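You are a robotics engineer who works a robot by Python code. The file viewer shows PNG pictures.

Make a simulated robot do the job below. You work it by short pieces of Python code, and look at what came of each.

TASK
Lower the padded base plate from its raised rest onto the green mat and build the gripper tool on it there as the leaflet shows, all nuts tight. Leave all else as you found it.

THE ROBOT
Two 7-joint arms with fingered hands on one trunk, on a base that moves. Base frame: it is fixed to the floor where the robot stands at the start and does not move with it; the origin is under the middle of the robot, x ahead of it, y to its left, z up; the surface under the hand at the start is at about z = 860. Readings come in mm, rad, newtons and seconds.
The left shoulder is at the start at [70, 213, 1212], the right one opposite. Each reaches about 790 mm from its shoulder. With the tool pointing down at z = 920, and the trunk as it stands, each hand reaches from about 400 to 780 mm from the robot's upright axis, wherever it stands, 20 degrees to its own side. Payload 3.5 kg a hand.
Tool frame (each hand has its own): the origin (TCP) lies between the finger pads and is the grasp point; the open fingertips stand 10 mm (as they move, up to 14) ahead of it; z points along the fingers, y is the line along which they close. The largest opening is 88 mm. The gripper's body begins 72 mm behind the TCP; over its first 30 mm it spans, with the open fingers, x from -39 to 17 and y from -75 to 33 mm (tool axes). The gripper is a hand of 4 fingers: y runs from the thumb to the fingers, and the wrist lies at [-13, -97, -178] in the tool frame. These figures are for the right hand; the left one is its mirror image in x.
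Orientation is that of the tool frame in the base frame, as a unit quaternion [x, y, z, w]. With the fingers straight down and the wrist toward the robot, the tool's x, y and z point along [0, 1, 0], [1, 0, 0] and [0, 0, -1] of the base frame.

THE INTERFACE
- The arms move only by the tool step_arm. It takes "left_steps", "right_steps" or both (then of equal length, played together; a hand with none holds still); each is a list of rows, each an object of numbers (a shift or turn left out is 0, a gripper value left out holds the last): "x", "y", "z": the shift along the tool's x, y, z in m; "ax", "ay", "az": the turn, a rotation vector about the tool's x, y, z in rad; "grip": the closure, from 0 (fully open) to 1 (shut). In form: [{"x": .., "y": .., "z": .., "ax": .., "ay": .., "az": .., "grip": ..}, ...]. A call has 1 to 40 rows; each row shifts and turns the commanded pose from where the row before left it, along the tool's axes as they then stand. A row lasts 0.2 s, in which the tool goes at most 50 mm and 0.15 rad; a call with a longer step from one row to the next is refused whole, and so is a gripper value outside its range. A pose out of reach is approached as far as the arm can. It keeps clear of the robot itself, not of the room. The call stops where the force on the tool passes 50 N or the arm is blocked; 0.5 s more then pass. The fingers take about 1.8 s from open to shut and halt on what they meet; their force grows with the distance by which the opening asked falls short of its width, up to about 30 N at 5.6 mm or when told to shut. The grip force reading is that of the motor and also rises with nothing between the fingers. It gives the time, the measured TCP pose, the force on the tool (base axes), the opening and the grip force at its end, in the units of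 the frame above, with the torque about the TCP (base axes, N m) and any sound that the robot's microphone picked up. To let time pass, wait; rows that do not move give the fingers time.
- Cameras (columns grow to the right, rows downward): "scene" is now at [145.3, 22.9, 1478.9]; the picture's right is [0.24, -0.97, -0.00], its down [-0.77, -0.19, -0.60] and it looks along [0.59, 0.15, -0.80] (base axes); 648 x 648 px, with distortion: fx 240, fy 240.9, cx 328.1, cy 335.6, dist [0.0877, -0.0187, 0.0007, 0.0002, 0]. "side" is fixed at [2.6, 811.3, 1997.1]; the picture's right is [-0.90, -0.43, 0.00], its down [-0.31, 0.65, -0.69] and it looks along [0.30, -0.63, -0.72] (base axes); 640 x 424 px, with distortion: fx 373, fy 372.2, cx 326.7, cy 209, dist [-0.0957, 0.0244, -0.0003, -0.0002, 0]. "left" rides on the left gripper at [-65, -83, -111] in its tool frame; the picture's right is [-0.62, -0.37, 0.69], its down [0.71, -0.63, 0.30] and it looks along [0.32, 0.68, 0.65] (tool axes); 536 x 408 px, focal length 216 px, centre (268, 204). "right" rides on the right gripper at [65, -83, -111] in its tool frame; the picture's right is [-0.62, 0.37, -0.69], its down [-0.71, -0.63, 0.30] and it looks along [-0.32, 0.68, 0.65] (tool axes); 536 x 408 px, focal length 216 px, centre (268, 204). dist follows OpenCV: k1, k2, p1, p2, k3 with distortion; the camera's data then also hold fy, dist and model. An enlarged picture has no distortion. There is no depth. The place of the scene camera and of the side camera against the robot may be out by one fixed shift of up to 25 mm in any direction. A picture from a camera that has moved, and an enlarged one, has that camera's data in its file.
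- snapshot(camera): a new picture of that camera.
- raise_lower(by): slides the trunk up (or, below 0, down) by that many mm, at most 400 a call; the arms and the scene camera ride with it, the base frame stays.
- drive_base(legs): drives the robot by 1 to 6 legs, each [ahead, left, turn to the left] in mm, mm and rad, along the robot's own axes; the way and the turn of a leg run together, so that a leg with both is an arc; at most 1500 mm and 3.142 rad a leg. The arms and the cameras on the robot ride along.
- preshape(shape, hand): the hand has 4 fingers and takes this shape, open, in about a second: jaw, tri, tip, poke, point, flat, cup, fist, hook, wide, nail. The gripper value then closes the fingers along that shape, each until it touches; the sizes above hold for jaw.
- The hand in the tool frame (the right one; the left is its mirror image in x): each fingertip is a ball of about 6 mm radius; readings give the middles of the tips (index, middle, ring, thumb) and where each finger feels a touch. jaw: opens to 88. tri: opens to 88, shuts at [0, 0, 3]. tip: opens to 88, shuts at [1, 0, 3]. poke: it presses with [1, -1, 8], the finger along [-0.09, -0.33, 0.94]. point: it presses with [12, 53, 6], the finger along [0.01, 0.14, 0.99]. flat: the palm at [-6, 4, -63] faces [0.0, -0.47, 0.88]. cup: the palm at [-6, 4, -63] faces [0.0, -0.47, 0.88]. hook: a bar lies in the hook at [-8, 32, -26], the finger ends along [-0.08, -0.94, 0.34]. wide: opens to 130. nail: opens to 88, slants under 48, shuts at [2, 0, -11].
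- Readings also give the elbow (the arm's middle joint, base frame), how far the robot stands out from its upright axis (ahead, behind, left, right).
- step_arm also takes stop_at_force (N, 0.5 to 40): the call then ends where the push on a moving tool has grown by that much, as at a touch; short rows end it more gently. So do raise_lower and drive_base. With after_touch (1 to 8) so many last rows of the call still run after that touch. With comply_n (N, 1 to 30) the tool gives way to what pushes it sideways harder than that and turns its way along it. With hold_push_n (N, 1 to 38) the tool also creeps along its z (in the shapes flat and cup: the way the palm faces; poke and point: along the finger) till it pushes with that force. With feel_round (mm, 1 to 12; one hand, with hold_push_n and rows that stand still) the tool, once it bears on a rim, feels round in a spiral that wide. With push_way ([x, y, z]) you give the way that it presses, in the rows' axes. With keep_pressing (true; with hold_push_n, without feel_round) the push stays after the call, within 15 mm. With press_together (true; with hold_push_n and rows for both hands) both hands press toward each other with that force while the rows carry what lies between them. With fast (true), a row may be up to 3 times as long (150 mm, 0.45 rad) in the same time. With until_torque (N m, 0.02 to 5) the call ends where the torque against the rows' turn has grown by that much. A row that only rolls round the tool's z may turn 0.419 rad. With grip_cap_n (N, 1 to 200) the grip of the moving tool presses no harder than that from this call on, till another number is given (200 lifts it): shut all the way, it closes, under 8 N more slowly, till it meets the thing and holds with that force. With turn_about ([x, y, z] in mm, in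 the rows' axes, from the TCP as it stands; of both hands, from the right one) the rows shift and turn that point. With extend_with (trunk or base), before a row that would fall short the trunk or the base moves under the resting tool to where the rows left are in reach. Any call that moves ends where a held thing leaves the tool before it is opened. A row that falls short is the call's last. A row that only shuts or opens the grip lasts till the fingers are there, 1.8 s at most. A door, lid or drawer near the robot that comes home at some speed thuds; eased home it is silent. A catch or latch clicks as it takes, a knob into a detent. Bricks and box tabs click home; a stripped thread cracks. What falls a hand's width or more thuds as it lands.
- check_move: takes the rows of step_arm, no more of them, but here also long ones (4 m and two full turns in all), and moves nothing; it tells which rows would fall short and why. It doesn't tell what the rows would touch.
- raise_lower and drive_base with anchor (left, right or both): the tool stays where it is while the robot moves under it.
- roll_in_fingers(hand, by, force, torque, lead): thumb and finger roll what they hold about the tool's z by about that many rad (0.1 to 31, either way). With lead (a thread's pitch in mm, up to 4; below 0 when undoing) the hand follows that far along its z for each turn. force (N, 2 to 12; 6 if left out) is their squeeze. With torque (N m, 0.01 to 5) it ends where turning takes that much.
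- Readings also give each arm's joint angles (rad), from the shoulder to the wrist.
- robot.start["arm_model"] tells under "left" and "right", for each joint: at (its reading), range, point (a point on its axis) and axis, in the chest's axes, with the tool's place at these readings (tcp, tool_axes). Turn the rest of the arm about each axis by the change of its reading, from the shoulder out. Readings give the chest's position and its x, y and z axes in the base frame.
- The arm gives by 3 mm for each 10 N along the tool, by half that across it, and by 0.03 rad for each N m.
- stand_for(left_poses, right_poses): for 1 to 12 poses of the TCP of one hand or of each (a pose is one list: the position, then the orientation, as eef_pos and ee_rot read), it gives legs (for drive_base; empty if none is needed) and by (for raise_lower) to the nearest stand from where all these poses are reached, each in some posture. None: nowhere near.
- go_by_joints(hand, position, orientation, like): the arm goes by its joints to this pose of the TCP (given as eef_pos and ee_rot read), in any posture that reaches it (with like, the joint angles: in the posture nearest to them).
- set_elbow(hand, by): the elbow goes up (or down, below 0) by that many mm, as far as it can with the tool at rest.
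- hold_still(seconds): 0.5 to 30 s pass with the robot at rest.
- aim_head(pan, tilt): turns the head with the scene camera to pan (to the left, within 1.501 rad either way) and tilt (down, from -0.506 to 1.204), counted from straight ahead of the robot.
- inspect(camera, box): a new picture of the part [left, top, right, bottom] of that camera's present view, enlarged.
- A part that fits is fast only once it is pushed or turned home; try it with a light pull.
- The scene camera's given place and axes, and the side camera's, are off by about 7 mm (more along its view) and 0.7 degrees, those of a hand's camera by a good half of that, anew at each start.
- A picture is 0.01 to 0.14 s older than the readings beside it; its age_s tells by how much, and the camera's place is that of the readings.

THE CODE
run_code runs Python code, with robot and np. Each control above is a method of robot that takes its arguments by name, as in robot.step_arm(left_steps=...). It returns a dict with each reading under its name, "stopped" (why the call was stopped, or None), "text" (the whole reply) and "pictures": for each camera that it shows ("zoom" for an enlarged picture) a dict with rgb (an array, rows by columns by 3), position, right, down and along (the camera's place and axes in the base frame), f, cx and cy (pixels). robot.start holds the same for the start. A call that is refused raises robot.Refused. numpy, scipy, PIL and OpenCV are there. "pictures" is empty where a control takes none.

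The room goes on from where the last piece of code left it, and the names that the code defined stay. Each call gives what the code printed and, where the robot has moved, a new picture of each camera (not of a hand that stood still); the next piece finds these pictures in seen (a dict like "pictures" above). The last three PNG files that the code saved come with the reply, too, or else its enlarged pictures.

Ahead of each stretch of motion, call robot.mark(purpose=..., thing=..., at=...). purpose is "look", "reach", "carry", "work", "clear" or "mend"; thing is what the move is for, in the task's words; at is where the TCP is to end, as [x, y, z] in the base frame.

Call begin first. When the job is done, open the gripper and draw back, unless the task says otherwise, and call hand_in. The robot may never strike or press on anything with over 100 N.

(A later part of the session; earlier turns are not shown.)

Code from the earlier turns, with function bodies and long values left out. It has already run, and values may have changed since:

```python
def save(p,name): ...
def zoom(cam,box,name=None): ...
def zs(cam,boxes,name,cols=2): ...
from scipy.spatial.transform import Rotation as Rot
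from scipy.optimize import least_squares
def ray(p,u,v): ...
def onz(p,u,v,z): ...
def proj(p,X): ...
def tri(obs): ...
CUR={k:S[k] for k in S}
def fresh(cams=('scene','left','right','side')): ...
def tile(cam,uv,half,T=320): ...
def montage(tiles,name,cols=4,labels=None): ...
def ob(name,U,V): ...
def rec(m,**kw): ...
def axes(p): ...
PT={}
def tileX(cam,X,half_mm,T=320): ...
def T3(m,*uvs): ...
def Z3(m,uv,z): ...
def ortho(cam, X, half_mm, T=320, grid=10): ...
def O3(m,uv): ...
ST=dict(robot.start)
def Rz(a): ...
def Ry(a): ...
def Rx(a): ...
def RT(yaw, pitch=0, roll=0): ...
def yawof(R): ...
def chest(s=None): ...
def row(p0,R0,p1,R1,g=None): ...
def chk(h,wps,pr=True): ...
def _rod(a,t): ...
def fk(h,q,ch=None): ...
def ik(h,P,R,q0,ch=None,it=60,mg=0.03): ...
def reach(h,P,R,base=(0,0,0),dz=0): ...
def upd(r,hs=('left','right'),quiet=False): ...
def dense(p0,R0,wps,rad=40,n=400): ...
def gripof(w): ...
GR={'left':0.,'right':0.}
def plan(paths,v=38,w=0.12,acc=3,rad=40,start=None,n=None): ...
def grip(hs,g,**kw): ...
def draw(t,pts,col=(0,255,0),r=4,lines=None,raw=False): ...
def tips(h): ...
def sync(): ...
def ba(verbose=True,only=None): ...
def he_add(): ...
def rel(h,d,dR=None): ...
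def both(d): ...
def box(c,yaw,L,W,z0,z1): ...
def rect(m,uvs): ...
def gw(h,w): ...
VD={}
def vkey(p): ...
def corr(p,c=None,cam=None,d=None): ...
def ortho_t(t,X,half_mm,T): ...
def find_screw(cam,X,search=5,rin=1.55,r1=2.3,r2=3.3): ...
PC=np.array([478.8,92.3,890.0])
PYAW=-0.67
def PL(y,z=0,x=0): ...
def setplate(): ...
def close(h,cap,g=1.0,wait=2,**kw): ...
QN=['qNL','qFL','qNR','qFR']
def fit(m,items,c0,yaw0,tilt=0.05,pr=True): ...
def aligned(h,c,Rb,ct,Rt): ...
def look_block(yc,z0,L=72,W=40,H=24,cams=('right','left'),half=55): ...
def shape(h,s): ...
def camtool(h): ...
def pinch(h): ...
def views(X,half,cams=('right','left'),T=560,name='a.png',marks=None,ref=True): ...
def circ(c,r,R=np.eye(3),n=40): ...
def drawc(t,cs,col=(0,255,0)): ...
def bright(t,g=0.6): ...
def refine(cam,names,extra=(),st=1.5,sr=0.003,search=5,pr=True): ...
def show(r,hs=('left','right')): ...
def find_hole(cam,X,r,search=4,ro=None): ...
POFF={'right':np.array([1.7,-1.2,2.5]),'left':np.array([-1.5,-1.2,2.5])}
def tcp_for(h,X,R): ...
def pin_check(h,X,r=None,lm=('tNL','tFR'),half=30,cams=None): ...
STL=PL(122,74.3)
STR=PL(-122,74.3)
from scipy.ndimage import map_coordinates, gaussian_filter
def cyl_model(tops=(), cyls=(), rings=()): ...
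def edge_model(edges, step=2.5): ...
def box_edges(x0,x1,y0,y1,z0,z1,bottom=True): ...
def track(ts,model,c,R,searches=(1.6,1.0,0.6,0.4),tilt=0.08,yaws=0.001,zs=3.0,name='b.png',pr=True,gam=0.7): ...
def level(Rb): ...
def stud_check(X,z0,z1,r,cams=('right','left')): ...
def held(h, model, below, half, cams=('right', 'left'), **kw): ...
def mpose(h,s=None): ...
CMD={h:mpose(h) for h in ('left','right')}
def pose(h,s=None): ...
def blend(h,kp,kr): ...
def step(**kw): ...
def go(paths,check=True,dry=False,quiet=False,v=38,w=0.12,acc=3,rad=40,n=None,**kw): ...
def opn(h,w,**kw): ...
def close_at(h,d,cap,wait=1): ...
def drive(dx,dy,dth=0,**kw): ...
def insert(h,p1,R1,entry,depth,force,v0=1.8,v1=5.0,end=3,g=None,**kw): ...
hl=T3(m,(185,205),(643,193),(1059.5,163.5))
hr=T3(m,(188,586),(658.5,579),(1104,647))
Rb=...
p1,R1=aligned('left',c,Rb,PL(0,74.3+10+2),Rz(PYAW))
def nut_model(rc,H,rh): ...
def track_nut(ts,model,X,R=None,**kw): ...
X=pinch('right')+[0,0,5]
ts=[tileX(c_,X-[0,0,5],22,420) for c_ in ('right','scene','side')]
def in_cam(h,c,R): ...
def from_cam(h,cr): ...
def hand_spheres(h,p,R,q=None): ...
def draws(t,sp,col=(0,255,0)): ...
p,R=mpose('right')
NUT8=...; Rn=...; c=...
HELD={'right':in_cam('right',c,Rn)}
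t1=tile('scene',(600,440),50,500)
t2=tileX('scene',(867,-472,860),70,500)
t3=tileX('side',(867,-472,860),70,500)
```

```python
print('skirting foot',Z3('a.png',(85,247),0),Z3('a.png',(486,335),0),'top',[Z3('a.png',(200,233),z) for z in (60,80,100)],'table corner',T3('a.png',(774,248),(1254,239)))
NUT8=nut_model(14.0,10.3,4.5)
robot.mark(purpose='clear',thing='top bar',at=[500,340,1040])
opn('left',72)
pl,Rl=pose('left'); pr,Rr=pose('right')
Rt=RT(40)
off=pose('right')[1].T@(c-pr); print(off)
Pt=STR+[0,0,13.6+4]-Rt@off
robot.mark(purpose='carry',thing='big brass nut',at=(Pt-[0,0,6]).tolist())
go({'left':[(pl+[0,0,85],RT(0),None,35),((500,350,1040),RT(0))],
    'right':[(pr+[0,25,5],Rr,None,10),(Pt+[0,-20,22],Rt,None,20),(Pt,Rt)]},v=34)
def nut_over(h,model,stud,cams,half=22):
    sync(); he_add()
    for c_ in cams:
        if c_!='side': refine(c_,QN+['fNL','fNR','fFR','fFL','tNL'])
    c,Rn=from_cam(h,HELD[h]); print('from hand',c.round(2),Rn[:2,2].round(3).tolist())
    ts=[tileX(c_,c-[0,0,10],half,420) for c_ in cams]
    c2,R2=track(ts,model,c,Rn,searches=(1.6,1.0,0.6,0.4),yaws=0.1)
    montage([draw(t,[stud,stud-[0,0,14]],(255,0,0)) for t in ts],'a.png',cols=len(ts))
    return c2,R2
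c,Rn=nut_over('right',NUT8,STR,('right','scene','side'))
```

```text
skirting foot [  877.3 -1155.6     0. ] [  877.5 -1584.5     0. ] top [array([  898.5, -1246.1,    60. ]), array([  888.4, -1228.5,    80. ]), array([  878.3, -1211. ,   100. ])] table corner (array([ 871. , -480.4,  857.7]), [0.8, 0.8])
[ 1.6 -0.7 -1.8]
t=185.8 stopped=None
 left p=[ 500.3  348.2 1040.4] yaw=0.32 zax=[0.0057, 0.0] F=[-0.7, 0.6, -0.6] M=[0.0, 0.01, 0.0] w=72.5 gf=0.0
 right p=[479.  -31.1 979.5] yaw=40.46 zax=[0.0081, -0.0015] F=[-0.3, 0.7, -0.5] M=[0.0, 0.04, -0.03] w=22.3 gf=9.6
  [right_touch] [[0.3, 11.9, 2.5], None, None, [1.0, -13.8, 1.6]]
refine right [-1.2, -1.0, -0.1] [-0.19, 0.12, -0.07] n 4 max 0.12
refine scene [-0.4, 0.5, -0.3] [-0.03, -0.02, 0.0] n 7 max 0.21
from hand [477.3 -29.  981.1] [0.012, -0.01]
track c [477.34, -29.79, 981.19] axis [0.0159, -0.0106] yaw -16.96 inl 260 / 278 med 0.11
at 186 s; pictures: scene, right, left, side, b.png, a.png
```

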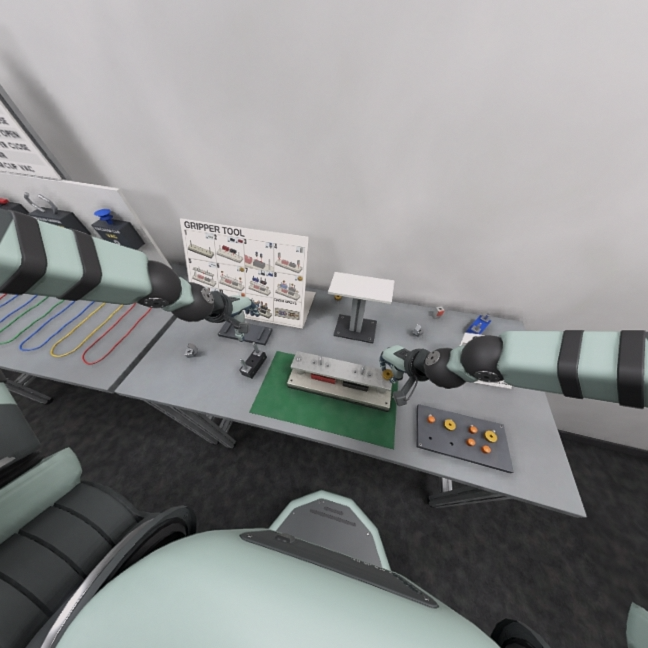

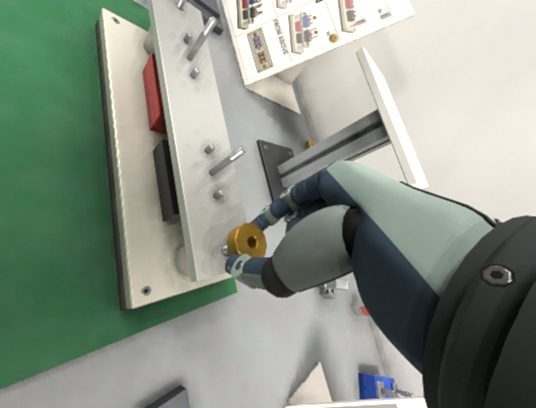

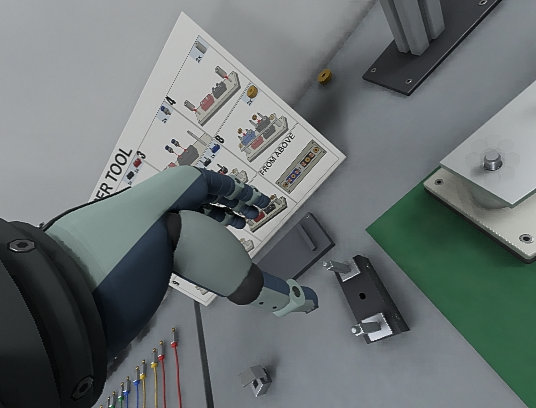

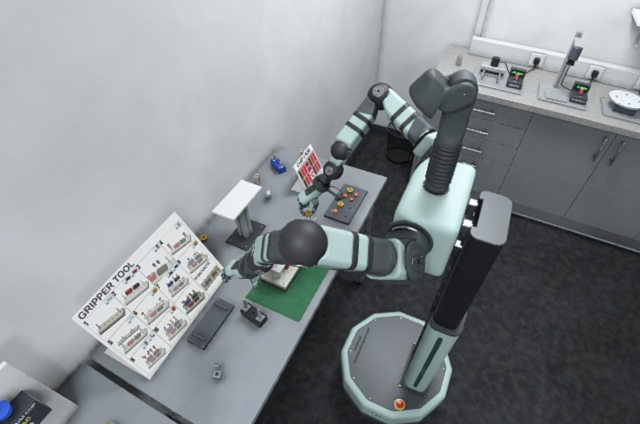

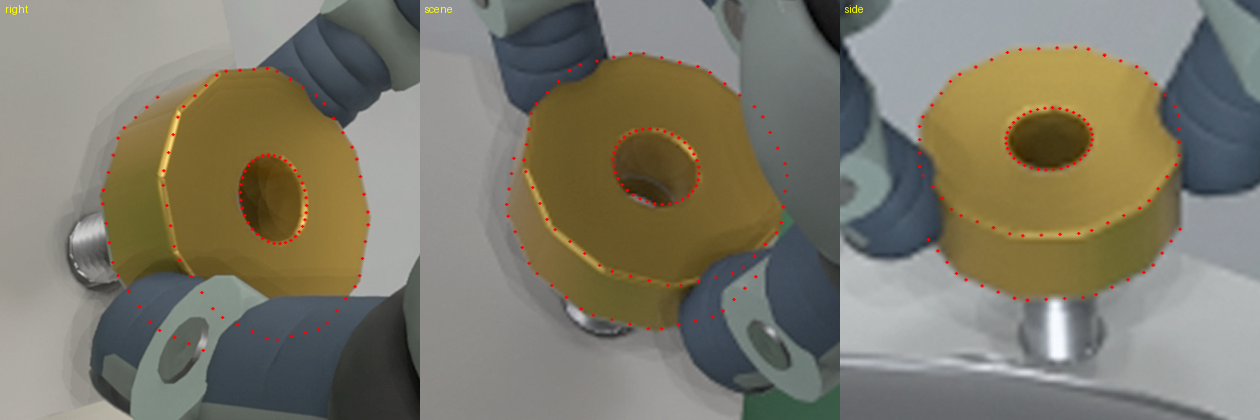

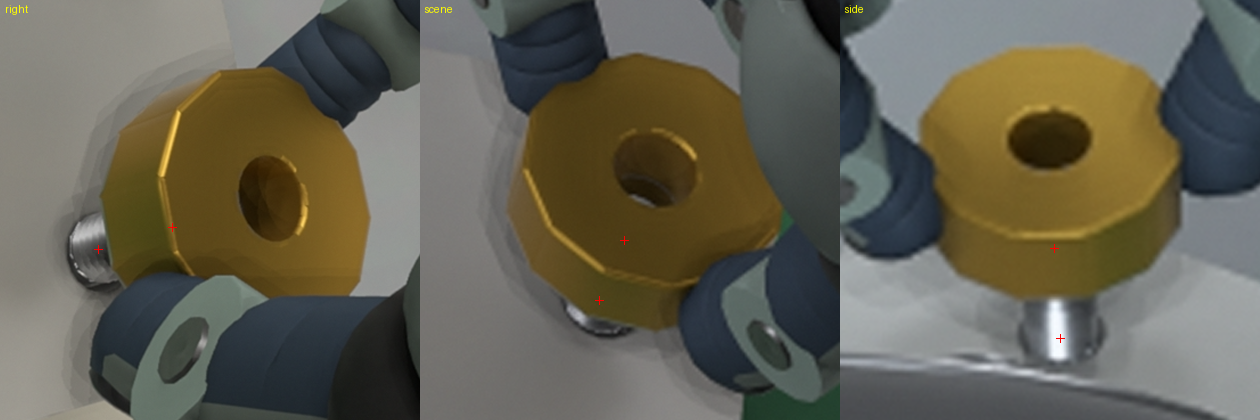

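```python
t=tileX('left',STL-[0,0,7],10,500); q=corr(t)
d_=q['position']-STL; d_[2]=0; d_/=np.linalg.norm(d_); sd=np.cross([0,0,1],d_)
zz=np.arange(-14,-1,0.05); prof=0
for a in np.linspace(-0.9,0.9,13):
    P=STL+3.95*(np.cos(a)*d_+np.sin(a)*sd)+zz[:,None]*[0,0,1]; uv=proj(q,P)-0.5
    g=map_coordinates(t['rgb'].mean(2),[uv[:,1],uv[:,0]],order=1); g=g-gaussian_filter(g,30); prof=prof+np.abs(np.fft.rfft(g*np.hanning(len(g)),8192))
fr=np.fft.rfftfreq(8192,0.05); k=(fr>0.3); print('pitch seen',1/fr[k][prof[k].argmax()])
robot.mark(purpose='work',thing='big brass nut',at=[479,-31,962])
p,R=pose('right')
r=go({'right':[(p-[0,0,10],R)]},v=1.2,acc=1,check=False,stop_at_force=3)
def nut_look(h,model,X,cams,half=22,R=None):
    sync()
    for c_ in cams:
        if c_!='side': refine(c_,QN+['fNL','fNR','fFR','fFL','tNL'],pr=False)
    ts=[tileX(c_,X-[0,0,6],half,420) for c_ in cams]
    c,Rn=track_nut(ts,model,X,R,tilt=0.05); print('pinch-nut top',pinch(h)-c)
    return c,Rn
c,Rn=nut_look('right',NUT8,c-[0,0,979.5-mpose('right')[0][2]],('right','scene','side'),R=Rn)
```

```text
pitch seen 3.330081300813008
t=188.1 stopped=None
 right p=[478.9 -31.2 969.1] yaw=40.20 zax=[0.0081, -0.0016] F=[0.2, 0.2, -1.0] M=[0.03, 0.0, -0.04] w=22.3 gf=9.7
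  [right_touch] [[0.2, 12.0, 3.2], None, None, [0.3, -13.2, 1.9]]
track c [476.99, -29.51, 971.76] axis [0.0125, -0.0012] yaw -17.39 inl 243 / 270 med 0.12
pinch-nut top [-0.1  0.4 -4.9]
at 188 s; pictures: scene, right, side, b.png
```

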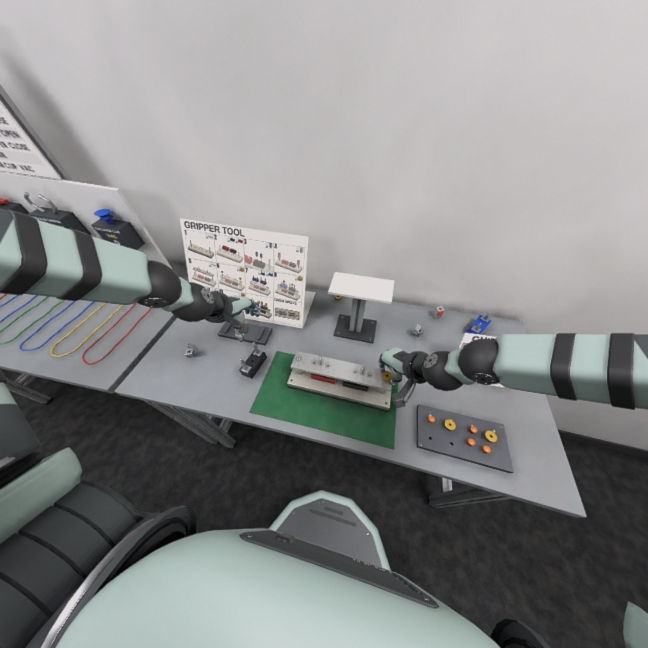

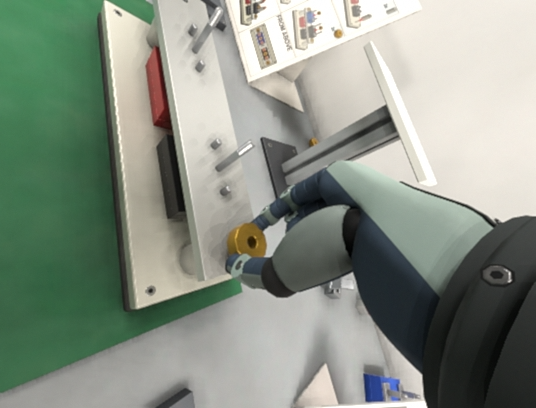

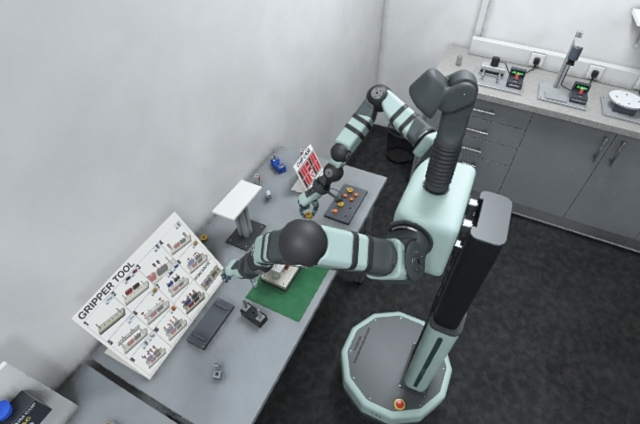

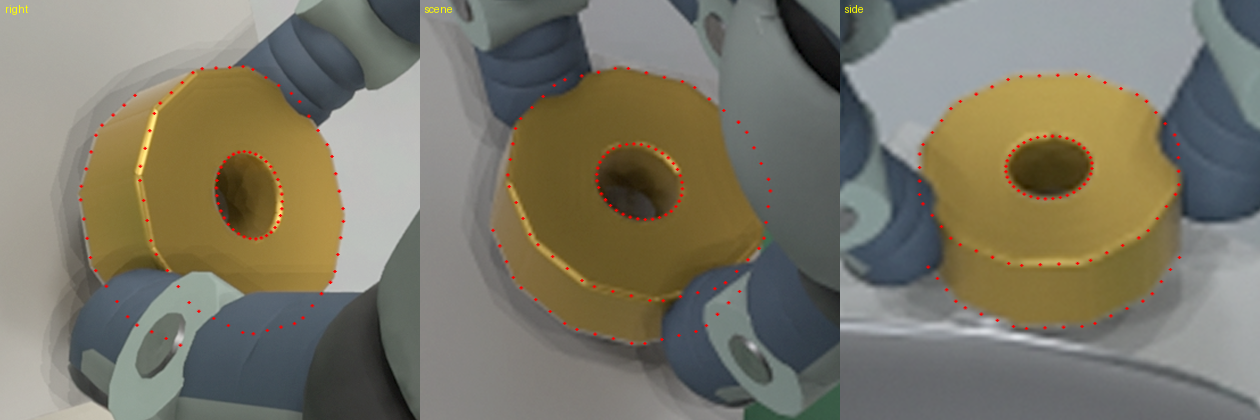

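```python
p,R=pose('right')
r=go({'right':[(p-[0,0,9.5],R)]},v=1.2,acc=1,check=False,stop_at_force=3)
c,Rn=nut_look('right',NUT8,c-[0,0,969.1-mpose('right')[0][2]],('right','scene','side'),R=Rn)
```

```text
t=189.8 stopped=stopped in row 6 (right hand): the force on the tool changed by as much as was asked; the commanded pose now lies on the row's line, as far along as the tool got
 right p=[478.5 -31.2 967.5] yaw=40.35 zax=[0.0054, -0.0025] F=[-0.5, 1.0, -0.5] M=[0.01, 0.01, 0.03] w=22.3 gf=10.6
  [right_touch] [[-1.2, 11.5, 2.7], None, None, [0.9, -13.4, 2.3]]
track c [476.97, -29.6, 969.57] axis [0.0051, 0.0009] yaw -17.37 inl 255 / 273 med 0.11
pinch-nut top [-0.4  0.8 -5. ]
at 190 s; pictures: scene, side, b.png
```

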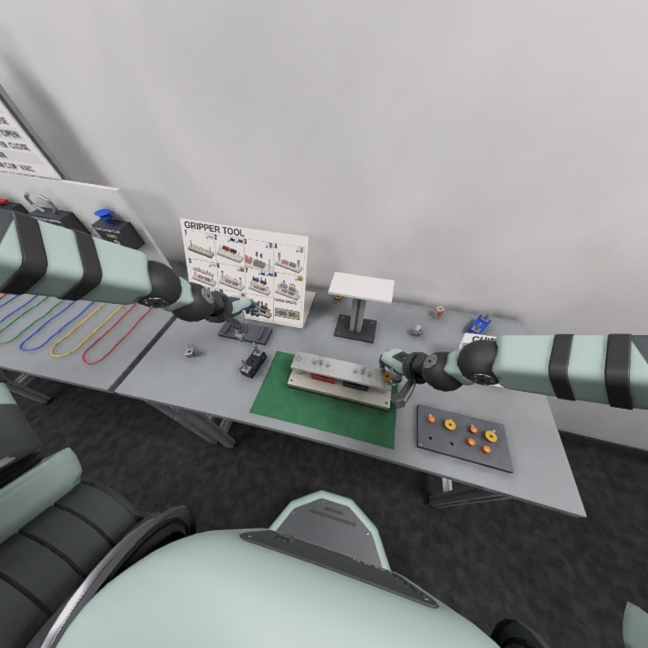

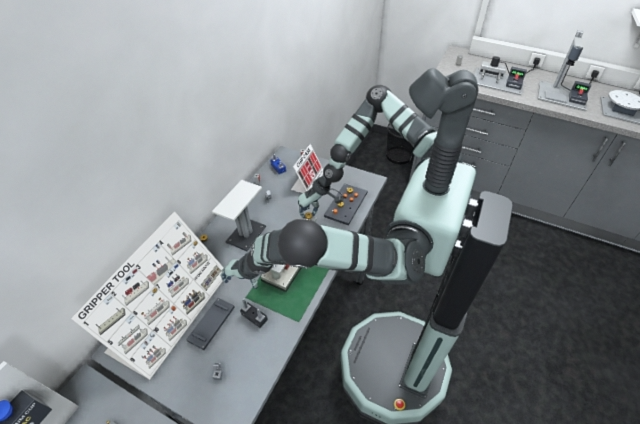

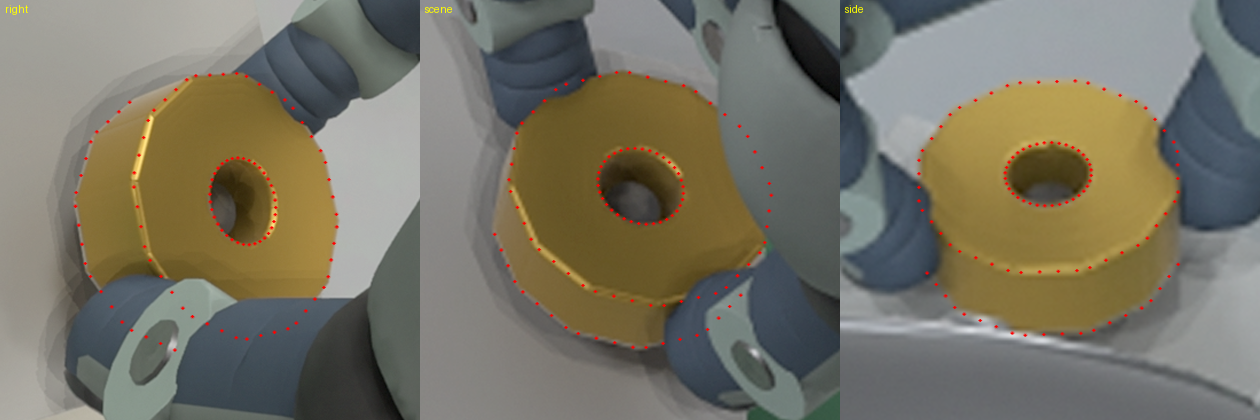

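```python
def roll(h,**kw):
    r=robot.roll_in_fingers(hand=h,**kw); upd(r,(h,)); blend(h,1,1 if Rot.from_matrix(mpose(h)[1]@CMD[h][1].T).magnitude()>0.015 else 0.3)
    GR[h]=gw(h,r[h+'_grip_width']); return r
r=roll('right',by=6.28,force=7,torque=0.15,lead=1.5)
c,Rn=nut_look('right',NUT8,c-[0,0,1.5],('right','scene','side'))
```

```text
t=210.3 stopped=None
 right p=[478.2 -29.8 964. ] yaw=39.84 zax=[0.0054, -0.0025] F=[0.8, -0.2, -0.3] M=[0.06, -0.04, 0.01] w=29.5 gf=0.0
  [fingers rolled] 6.301
  [strokes] 10
track c [476.86, -29.48, 968.11] axis [0.005, 0.0002] yaw 6.15 inl 280 / 295 med 0.11
pinch-nut top [-0.3  0.3 -5.4]
at 210 s; pictures: scene, right, side, b.png
```

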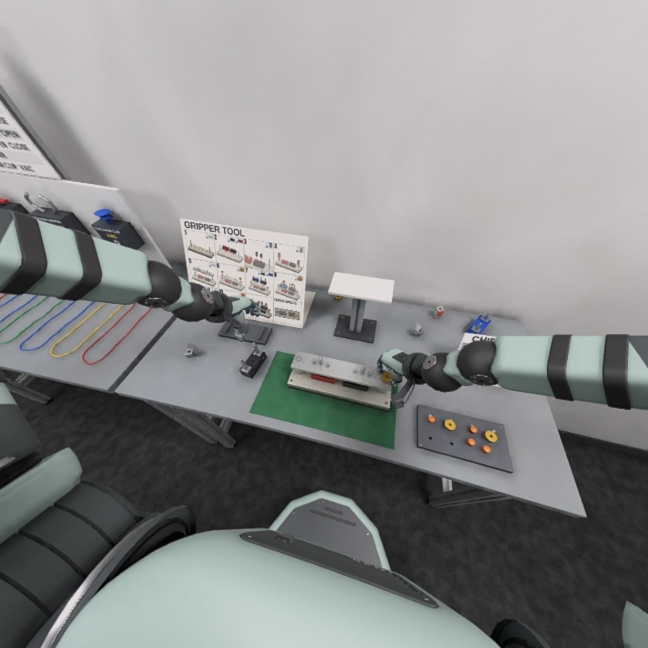

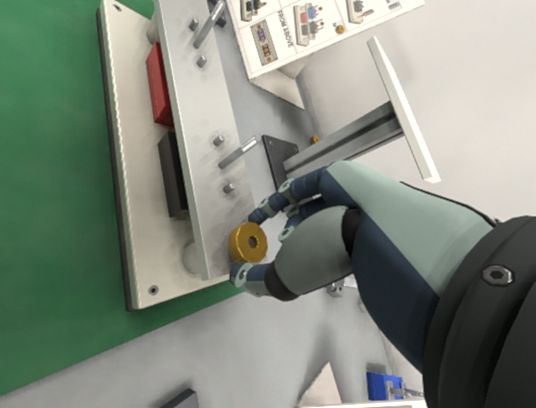

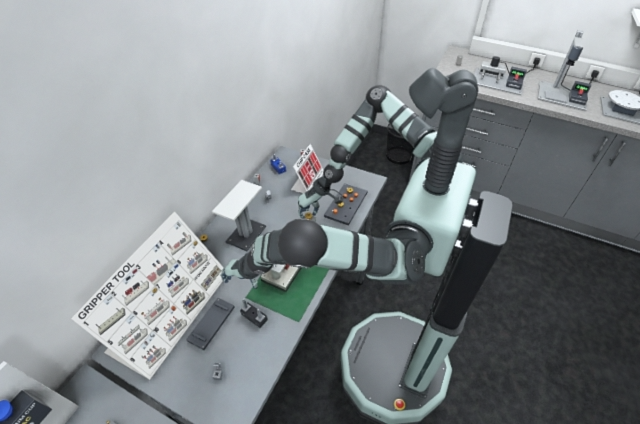

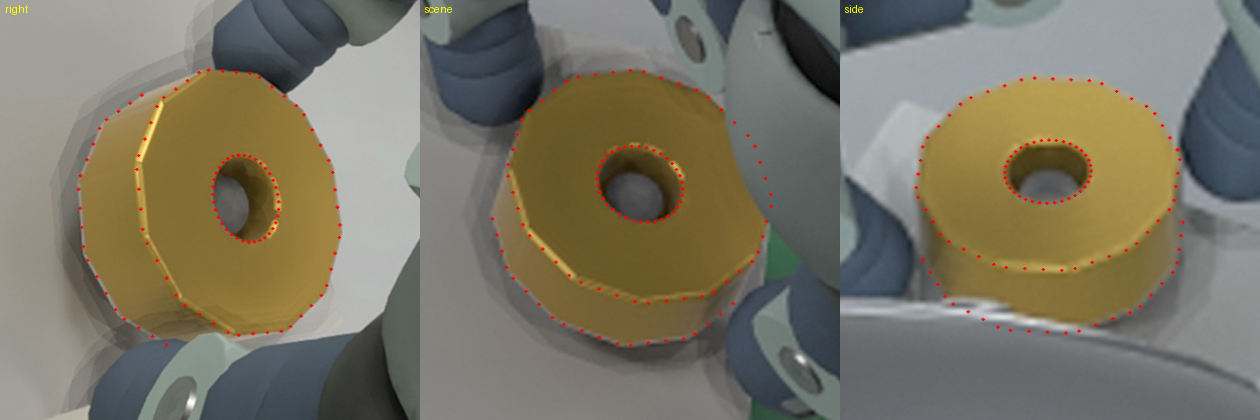

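```python
r=roll('right',by=24,force=8,torque=0.2,lead=1.5)
c,Rn=nut_look('right',NUT8,c-[0,0,min(4.4,1.5*r['fingers rolled']/6.28)],('right','scene','side'))
print(r['text'][-250:])
```

```text
t=313.2 stopped=None
 right p=[462.8 -25.  958.1] yaw=21.86 zax=[0.0, 0.0072] F=[-0.1, 0.7, 1.2] M=[0.05, -0.1, 0.07] w=78.1 gf=0.1
  [right_mean force] [-0.75, 2.18, 2.09]
  [right_touch] [[-0.2, 45.0, 7.7], None, None, None]
  [fingers rolled] 18.553
  [strokes] 26
track c [477.33, -29.77, 963.86] axis [0.0309, -0.0581] yaw 32.03 inl 195 / 207 med 0.11
pinch-nut top [-16.    6.   -9.3]
eading: [2.7, 39.9, -0.004]
stands out: [558.0, 265.0, 459.0, 279.0]
chest position: [7.0, 40.7, 1267.4]
chest axes: [[1.0, -0.0002, -0.003], [0.0002, 1.0, -0.001], [0.003, 0.001, 1.0]]
head pan, tilt: [0.243, 0.92]
fingers rolled: 18.553
strokes: 26
at 313 s; pictures: scene, right, side, b.png
```

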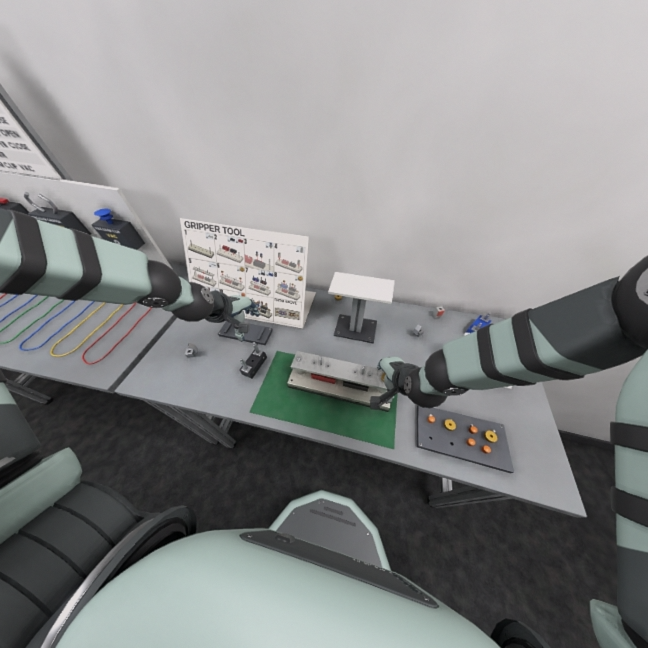

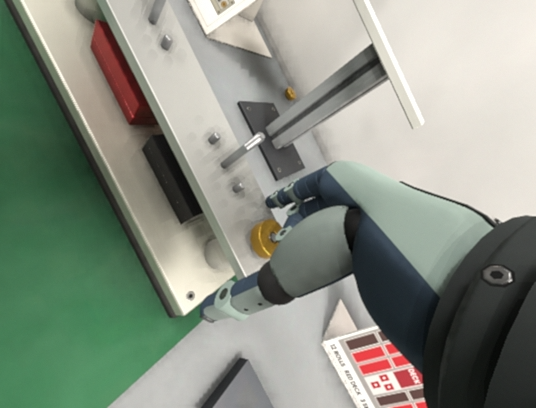

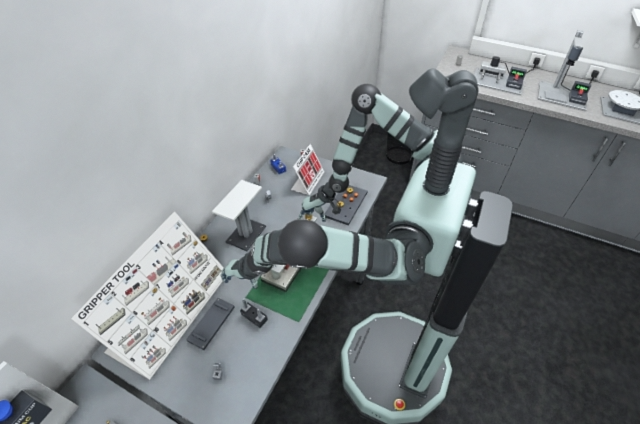

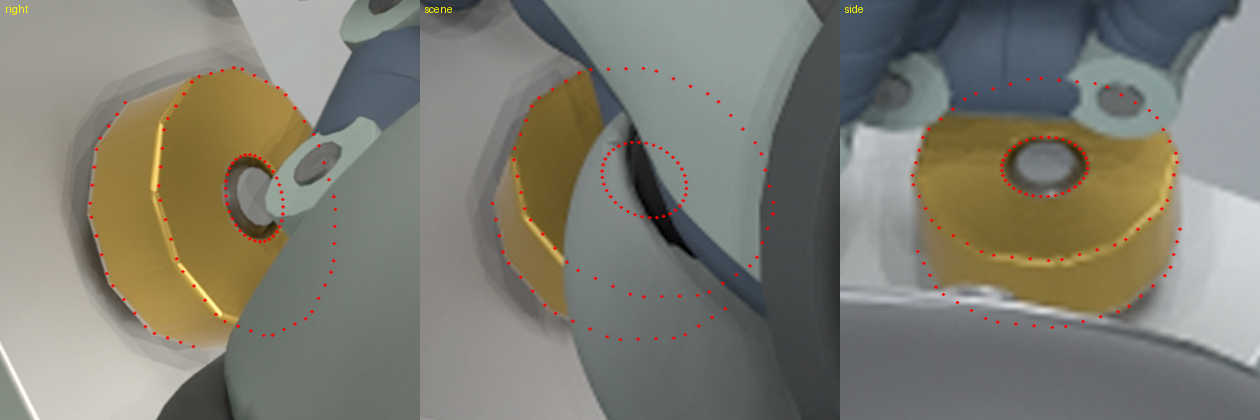

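```python
print(r['text'])
VD.clear()
refine('scene',['fNL','fNR','fFR','fFL','tNL','tFR'])
for n in QN:
    f=find_screw('scene',PT[n]); print(n,f['Y']-PT[n],round(f['score'],2))
print(tips('right'))
montage([tileX(c_,STR,60,420) for c_ in ('right','scene','side')],'a.png',cols=3)
```

```text
time: 313.2
left_eef_pos: [500.0, 349.0, 1040.3]
left_ee_rot: [0.705, 0.709, 0.002, 0.002]
left_ft_force: [-0.1, -0.4, -0.1]
left_mean force: [-0.16, 0.0, -0.19]
left_moment: [0.03, -0.01, 0.0]
left_grip_width: 72.5
left_gripper_force: 0.1
left_shape: wide
left_fingertips: [[-5.3, 41.5, 4.2], [8.5, 42.5, 4.8], [22.9, 43.2, 1.0], [0.2, -43.3, 2.6]]
left_joint angles: [2.557, 0.627, 0.037, 2.089, 0.237, 0.239, -0.529]
left_elbow: [231.8, 423.3, 1450.8]
right_eef_pos: [462.8, -25.0, 958.1]
right_ee_rot: [0.56, 0.828, 0.003, -0.002]
right_ft_force: [-0.1, 0.7, 1.2]
right_mean force: [-0.75, 2.18, 2.09]
right_moment: [0.05, -0.1, 0.07]
right_grip_width: 78.1
right_gripper_force: 0.1
right_shape: tip
right_fingertips: [[-0.3, 45.0, 2.8], [-7.6, -3.4, -38.6], [-21.2, -6.0, -47.3], [0.7, -45.9, 1.9]]
right_touch: [[-0.2, 45.0, 7.7], -, -, -]
right_joint angles: [2.159, 0.049, 0.424, 2.103, 0.223, 0.538, -0.248]
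right_elbow: [333.5, -176.1, 1409.4]
trunk travel left (down, up): [-831.0, 9.0]
robot x, y, heading: [2.7, 39.9, -0.004]
stands out: [558.0, 265.0, 459.0, 279.0]
chest position: [7.0, 40.7, 1267.4]
chest axes: [[1.0, -0.0002, -0.003], [0.0002, 1.0, -0.001], [0.003, 0.001, 1.0]]
head pan, tilt: [0.243, 0.92]
fingers rolled: 18.553
strokes: 26
refine scene [0.1, 0.2, -0.0] [-0.0, 0.02, 0.0] n 6 max 0.22
qNL [0.2 0.1 0. ] 0.96
qFL [-0.8  4.3  0. ] 0.56
qNR [ 0.2 -0.1  0. ] 0.89
qFR [2.8 5.9 0. ] 0.53
[[ 504.7   -8.5  955.4]
 [ 462.5  -33.6  996.6]
 [ 465.1  -47.3 1005.2]
 [ 419.9  -41.4  956.1]]
at 313 s; pictures: a.png
```

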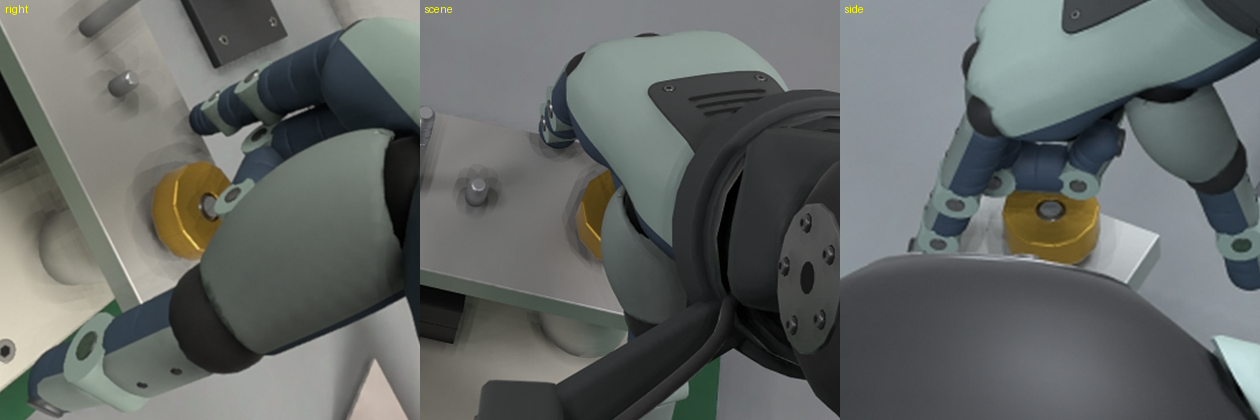

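```python
robot.mark(purpose='work',thing='big brass nut',at=[478.5,-30.5,962])
POFF['right']=np.array([1.3,-0.9,2.7])
Rt=RT(45); Pt=tcp_for('right',np.array([477.2,-29.7,959.5]),Rt)
p,R=pose('right')
go({'right':[(p+[0,0,5],R,None,3),(Pt,Rt,gw('right',46))]},v=8,w=0.09,acc=2)
c,Rn=nut_look('right',NUT8,np.array([477.2,-29.7,963.8]),('right','scene','side'))
```

```text
t=315.3 stopped=None
 right p=[479.4 -30.  960.5] yaw=44.97 zax=[-0.0029, 0.0034] F=[-0.2, -0.5, 0.0] M=[0.02, 0.01, 0.04] w=47.1 gf=0.1
track c [477.23, -29.74, 964.03] axis [0.015, -0.0004] yaw 31.35 inl 270 / 303 med 0.12
pinch-nut top [ 0.6  0.9 -5.9]
at 315 s; pictures: scene, right, side, b.png
```

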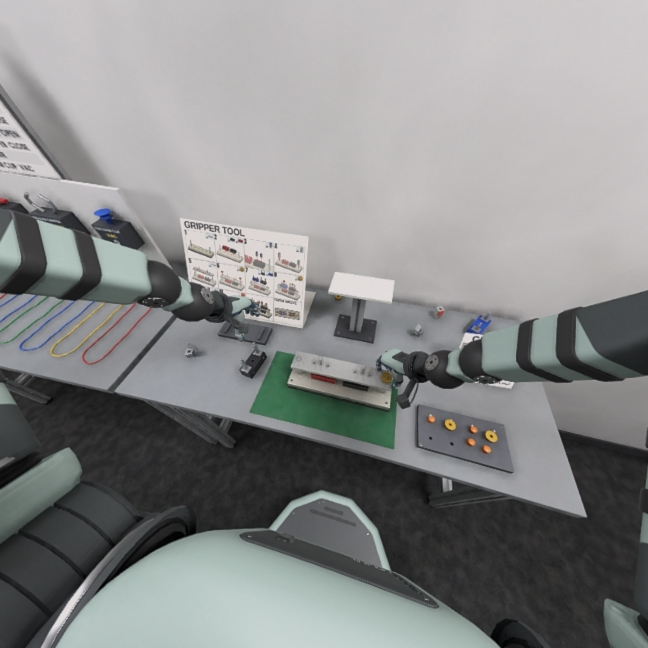

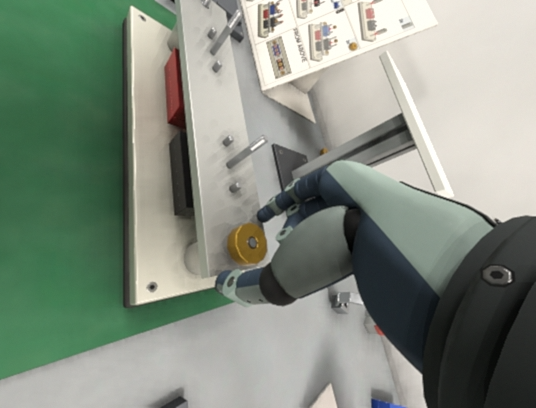

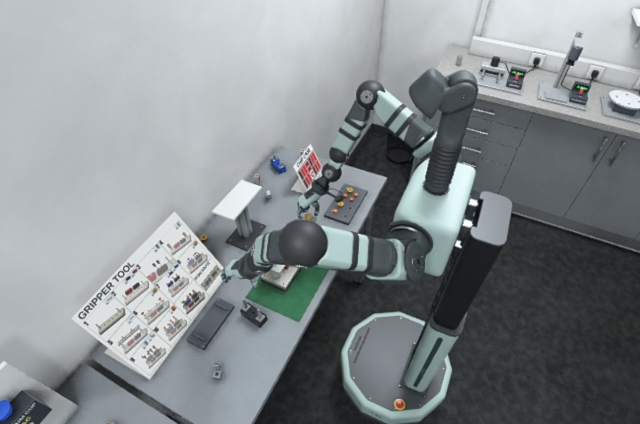

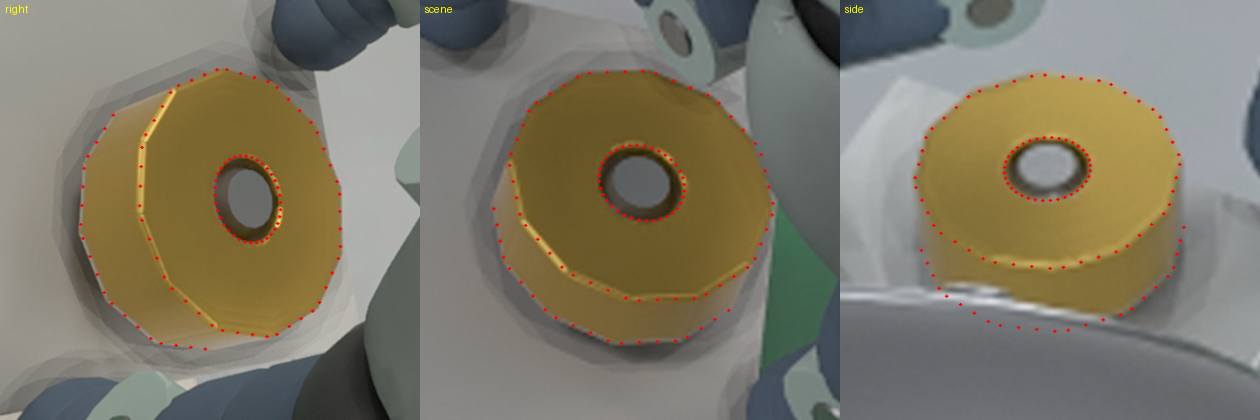

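```python
close_at('right',(-0.6,-0.8,0.8),24,2)
def twist(h,deg,torque,st=0.04,X=None,**kw):
    p,R=pose(h); X=p+R@POFF[h] if X is None else X; n=int(np.ceil(np.radians(abs(deg))/st)); rows=[];pp,RR=p,R
    for k in range(1,n+1):
        D=Rz(-deg*k/n); q,Q_=X+D@(p-X),D@R; rows.append(row(pp,RR,q,Q_)); pp,RR=q,Q_
    if torque: kw['until_torque']=torque
    y0=yawof(mpose(h)[1]); r=step(**{h+'_steps':rows},**kw); upd(r,(h,))
    if r['stopped']: blend(h,1,1)
    print('turned',round(y0-yawof(mpose(h)[1]),1)); return r
r=twist('right',30,0.25)
c,Rn=nut_look('right',NUT8,np.array([477.2,-29.7,963.8]),('right','scene','side'))
```

```text
t=317.8 stopped=None
 right p=[479.8 -33.2 961.6] yaw=44.61 zax=[-0.0011, 0.0026] F=[4.1, -1.7, -0.7] M=[0.03, -0.02, 0.02] w=19.2 gf=24.0
  [right_mean force] [2.9, -1.87, -0.16]
  [right_touch] [[2.4, 13.8, 2.9], None, None, [0.5, -13.1, 1.9]]
t=322.6 stopped=stopped in row 12 (right hand): the torque grew by the amount asked; the commanded pose is now the measured one
 right p=[478.9 -43.6 959.2] yaw=20.93 zax=[0.0026, -0.0139] F=[-3.2, -8.2, 0.8] M=[-0.04, -0.09, 0.05] w=14.9 gf=24.3
  [right_touch] [None, None, None, [7.2, -3.0, 0.7]]
turned 23.7
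track c [475.98, -28.51, 965.09] axis [-0.3249, 0.2885] yaw 28.87 inl 72 / 90 med 0.14
pinch-nut top [  1.1 -12.6  -8.5]
at 323 s; pictures: scene, right, side, b.png
```

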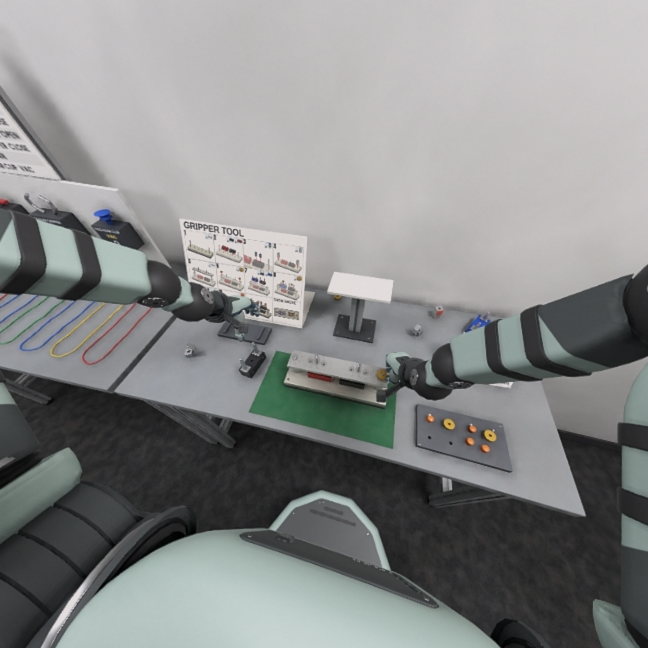

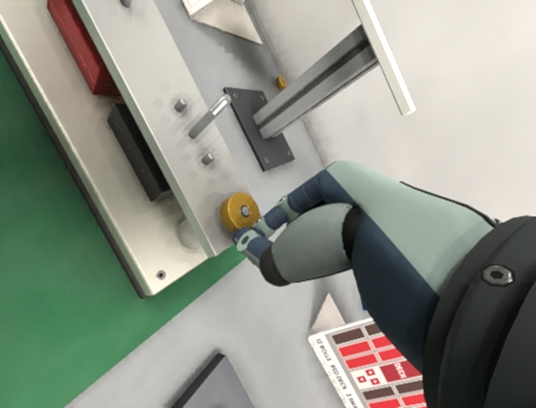

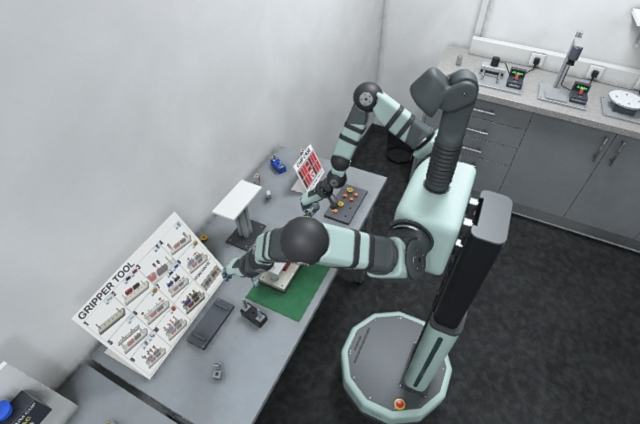

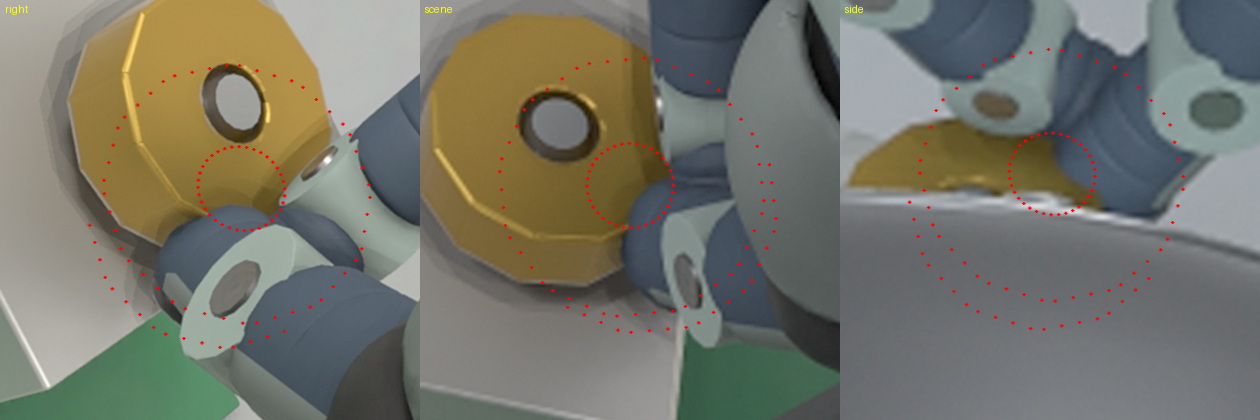

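```python
robot.mark(purpose='mend',thing='big brass nut',at=[478,-50,990])
p,R=pose('right'); GR['right']=0.9
go({'right':[(p+[-2,-7,3],R,0.88,4),(p+[-2,-7,32],RT(35),0.6)]},v=9,acc=2,check=False)
def replate(guess=(0,0,0),search=9,cams=('scene',)):
    global PC,PYAW
    sync(); VD.clear(); refine('scene',['fNL','fNR','fFR','fFL','tNL','tFR'])
    L_=[];W_=[]
    for n,(sx,sy) in dict(NL=(-1,1),NR=(-1,-1),FL=(1,1),FR=(1,-1)).items():
        f=find_screw('scene',PT['q'+n]+guess,search)
        if f and f['score']>0.85: L_.append([39.1*sx,138*sy,0]); W_.append(f['Y']); print(n,f['Y'],f['Y']-PT['q'+n])
    L_=np.array(L_);W_=np.array(W_)
    s=least_squares(lambda x:((L_@Rz(x[2]).T)[:,:2]+x[:2]-W_[:,:2]).ravel(),[PC[0],PC[1],PYAW])
    print('plate',s.x.round(2).tolist(),'res',np.abs(s.fun).max().round(2),'was',PC,PYAW)
    assert len(L_)>=2 and np.abs(s.fun).max()<0.6
    PC=np.array([s.x[0],s.x[1],890.0]); PYAW=float(s.x[2]); setplate()
    globals().update(STL=PL(122,74.3),STR=PL(-122,74.3))
replate((2,8,0))
c,Rn=nut_look('right',NUT8,PL(-122,74),('right','scene','side'))
```

```text
t=324.7 stopped=None
 right p=[478.3 -41.7 994.2] yaw=34.72 zax=[0.0038, 0.0116] F=[0.3, 1.0, 0.3] M=[0.02, 0.03, 0.01] w=31.5 gf=0.1
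refine scene [0.2, 0.1, 0.0] [-0.0, 0.02, 0.0] n 6 max 0.13
NL [442.6 239.1 890.1] [1.2 8.3 0. ]
NR [443.2 -36.9 890.1] [5.1 8.4 0. ]
plate [482.0, 101.2, 0.14] res 0.01 was [478.8  92.3 890. ] -0.67
track c [481.96, -20.8, 964.19] axis [0.0183, 0.0015] yaw 25.21 inl 282 / 292 med 0.09
pinch-nut top [ -4.2 -19.8  26.5]
at 325 s; pictures: scene, right, side, b.png
```

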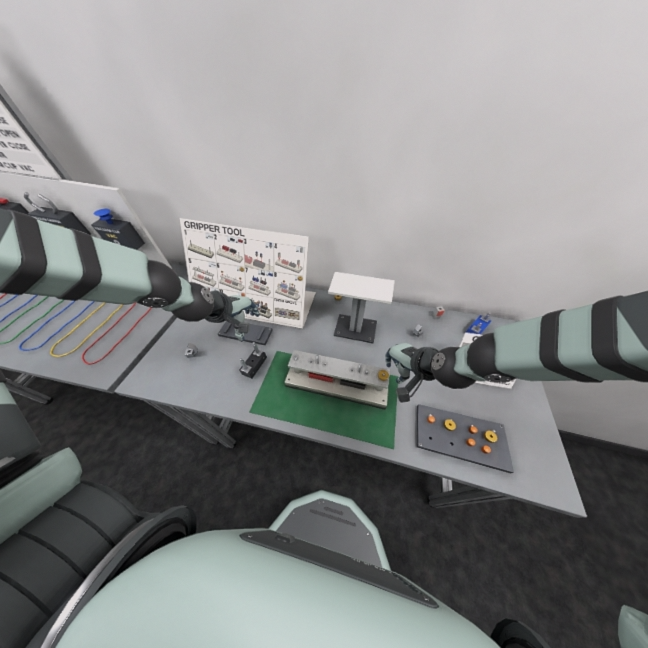

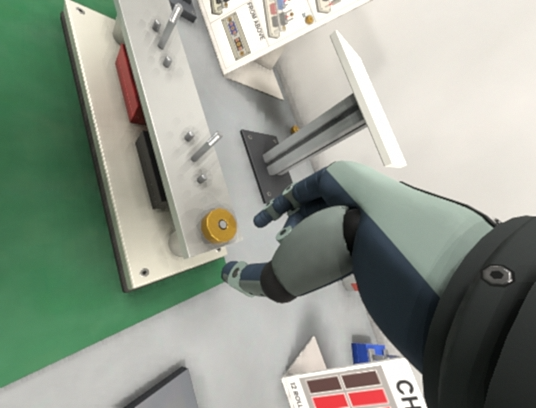

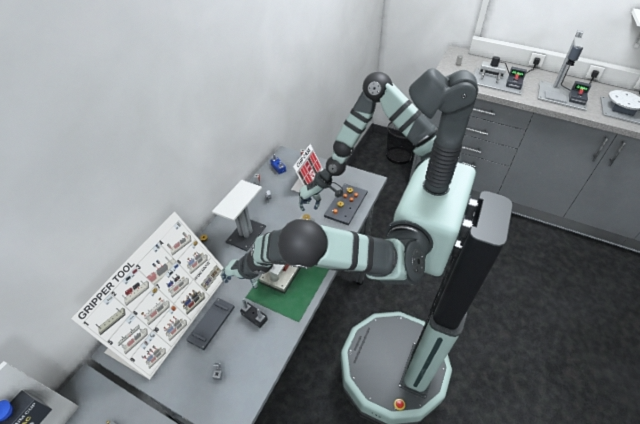

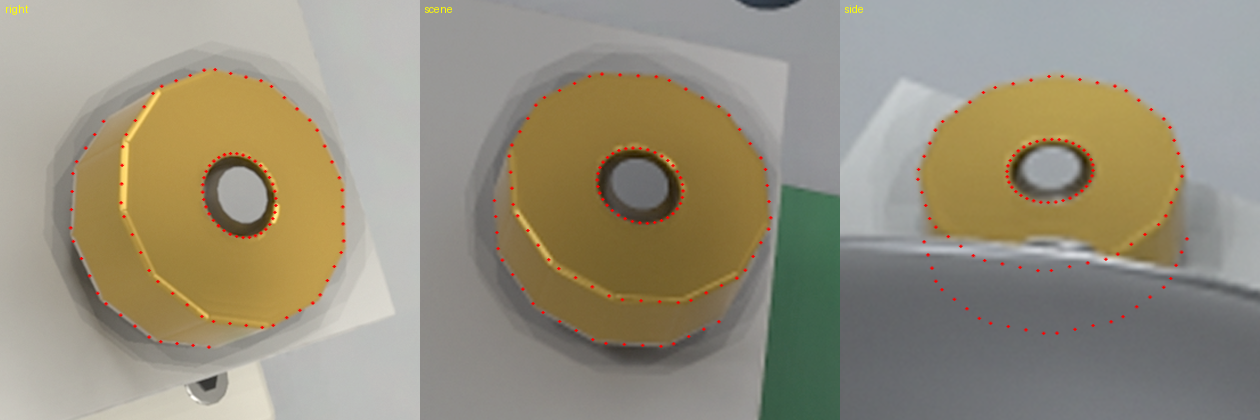

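```python
robot.mark(purpose='work',thing='big brass nut',at=[483,-21,962])
shape('right','tri')
ft=np.array(ST['right_fingertips']); 
Rt=RT(45); x0=(ft[0,0]+ft[1,0])/4+ft[3,0]/2; print(x0)
Pt=PL(-122,69.3)-Rt@np.array([x0+0.5,-1.2,2.7])
go({'right':[(Pt+[0,0,18],Rt,gw('right',50),8),(Pt,Rt,gw('right',46))]},v=10,acc=2)
print(ST['right_fingertips'])
sync(); refine('right',QN+['fNL','fNR','fFR','fFL']); refine('scene',QN+['fNL','fNR','fFR','fFL'])
print(pinch('right')-PL(-122,69.3))
montage([draw(draw(tileX(c_,PL(-122,69),36,420),tips('right')),[PL(-122,74.1)],(255,0,0)) for c_ in ('right','scene','side')],'a.png',cols=3)
```

```text
t=325.6 stopped=None
 right p=[477.9 -41.6 994. ] yaw=34.72 zax=[0.0038, 0.0116] F=[-0.6, 0.1, -0.5] M=[0.01, 0.0, -0.05] w=78.7 gf=0.1
[[6.6, 49.3, 2.0], [-7.0, 45.9, 3.1], [-20.5, -5.8, -46.0], [0.2, -49.4, 1.2]]
-8.326672684688674e-17
t=327.6 stopped=None
 right p=[484.  -16.4 962.3] yaw=44.82 zax=[0.0023, 0.0055] F=[1.0, -0.2, 0.2] M=[-0.01, 0.0, -0.03] w=46.2 gf=0.0
[[7.2, 29.1, 2.4], [-7.9, 28.7, 3.1], [-20.5, -5.8, -46.0], [0.5, -30.2, 3.1]]
refine right [-1.5, -0.2, 0.8] [-0.06, 0.09, -0.0] n 5 max 0.11
refine scene [0.0, -0.2, -0.1] [0.03, 0.01, 0.0] n 6 max 0.2
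[1.1 6.  0.9]
at 328 s; pictures: scene, right, side, a.png
```

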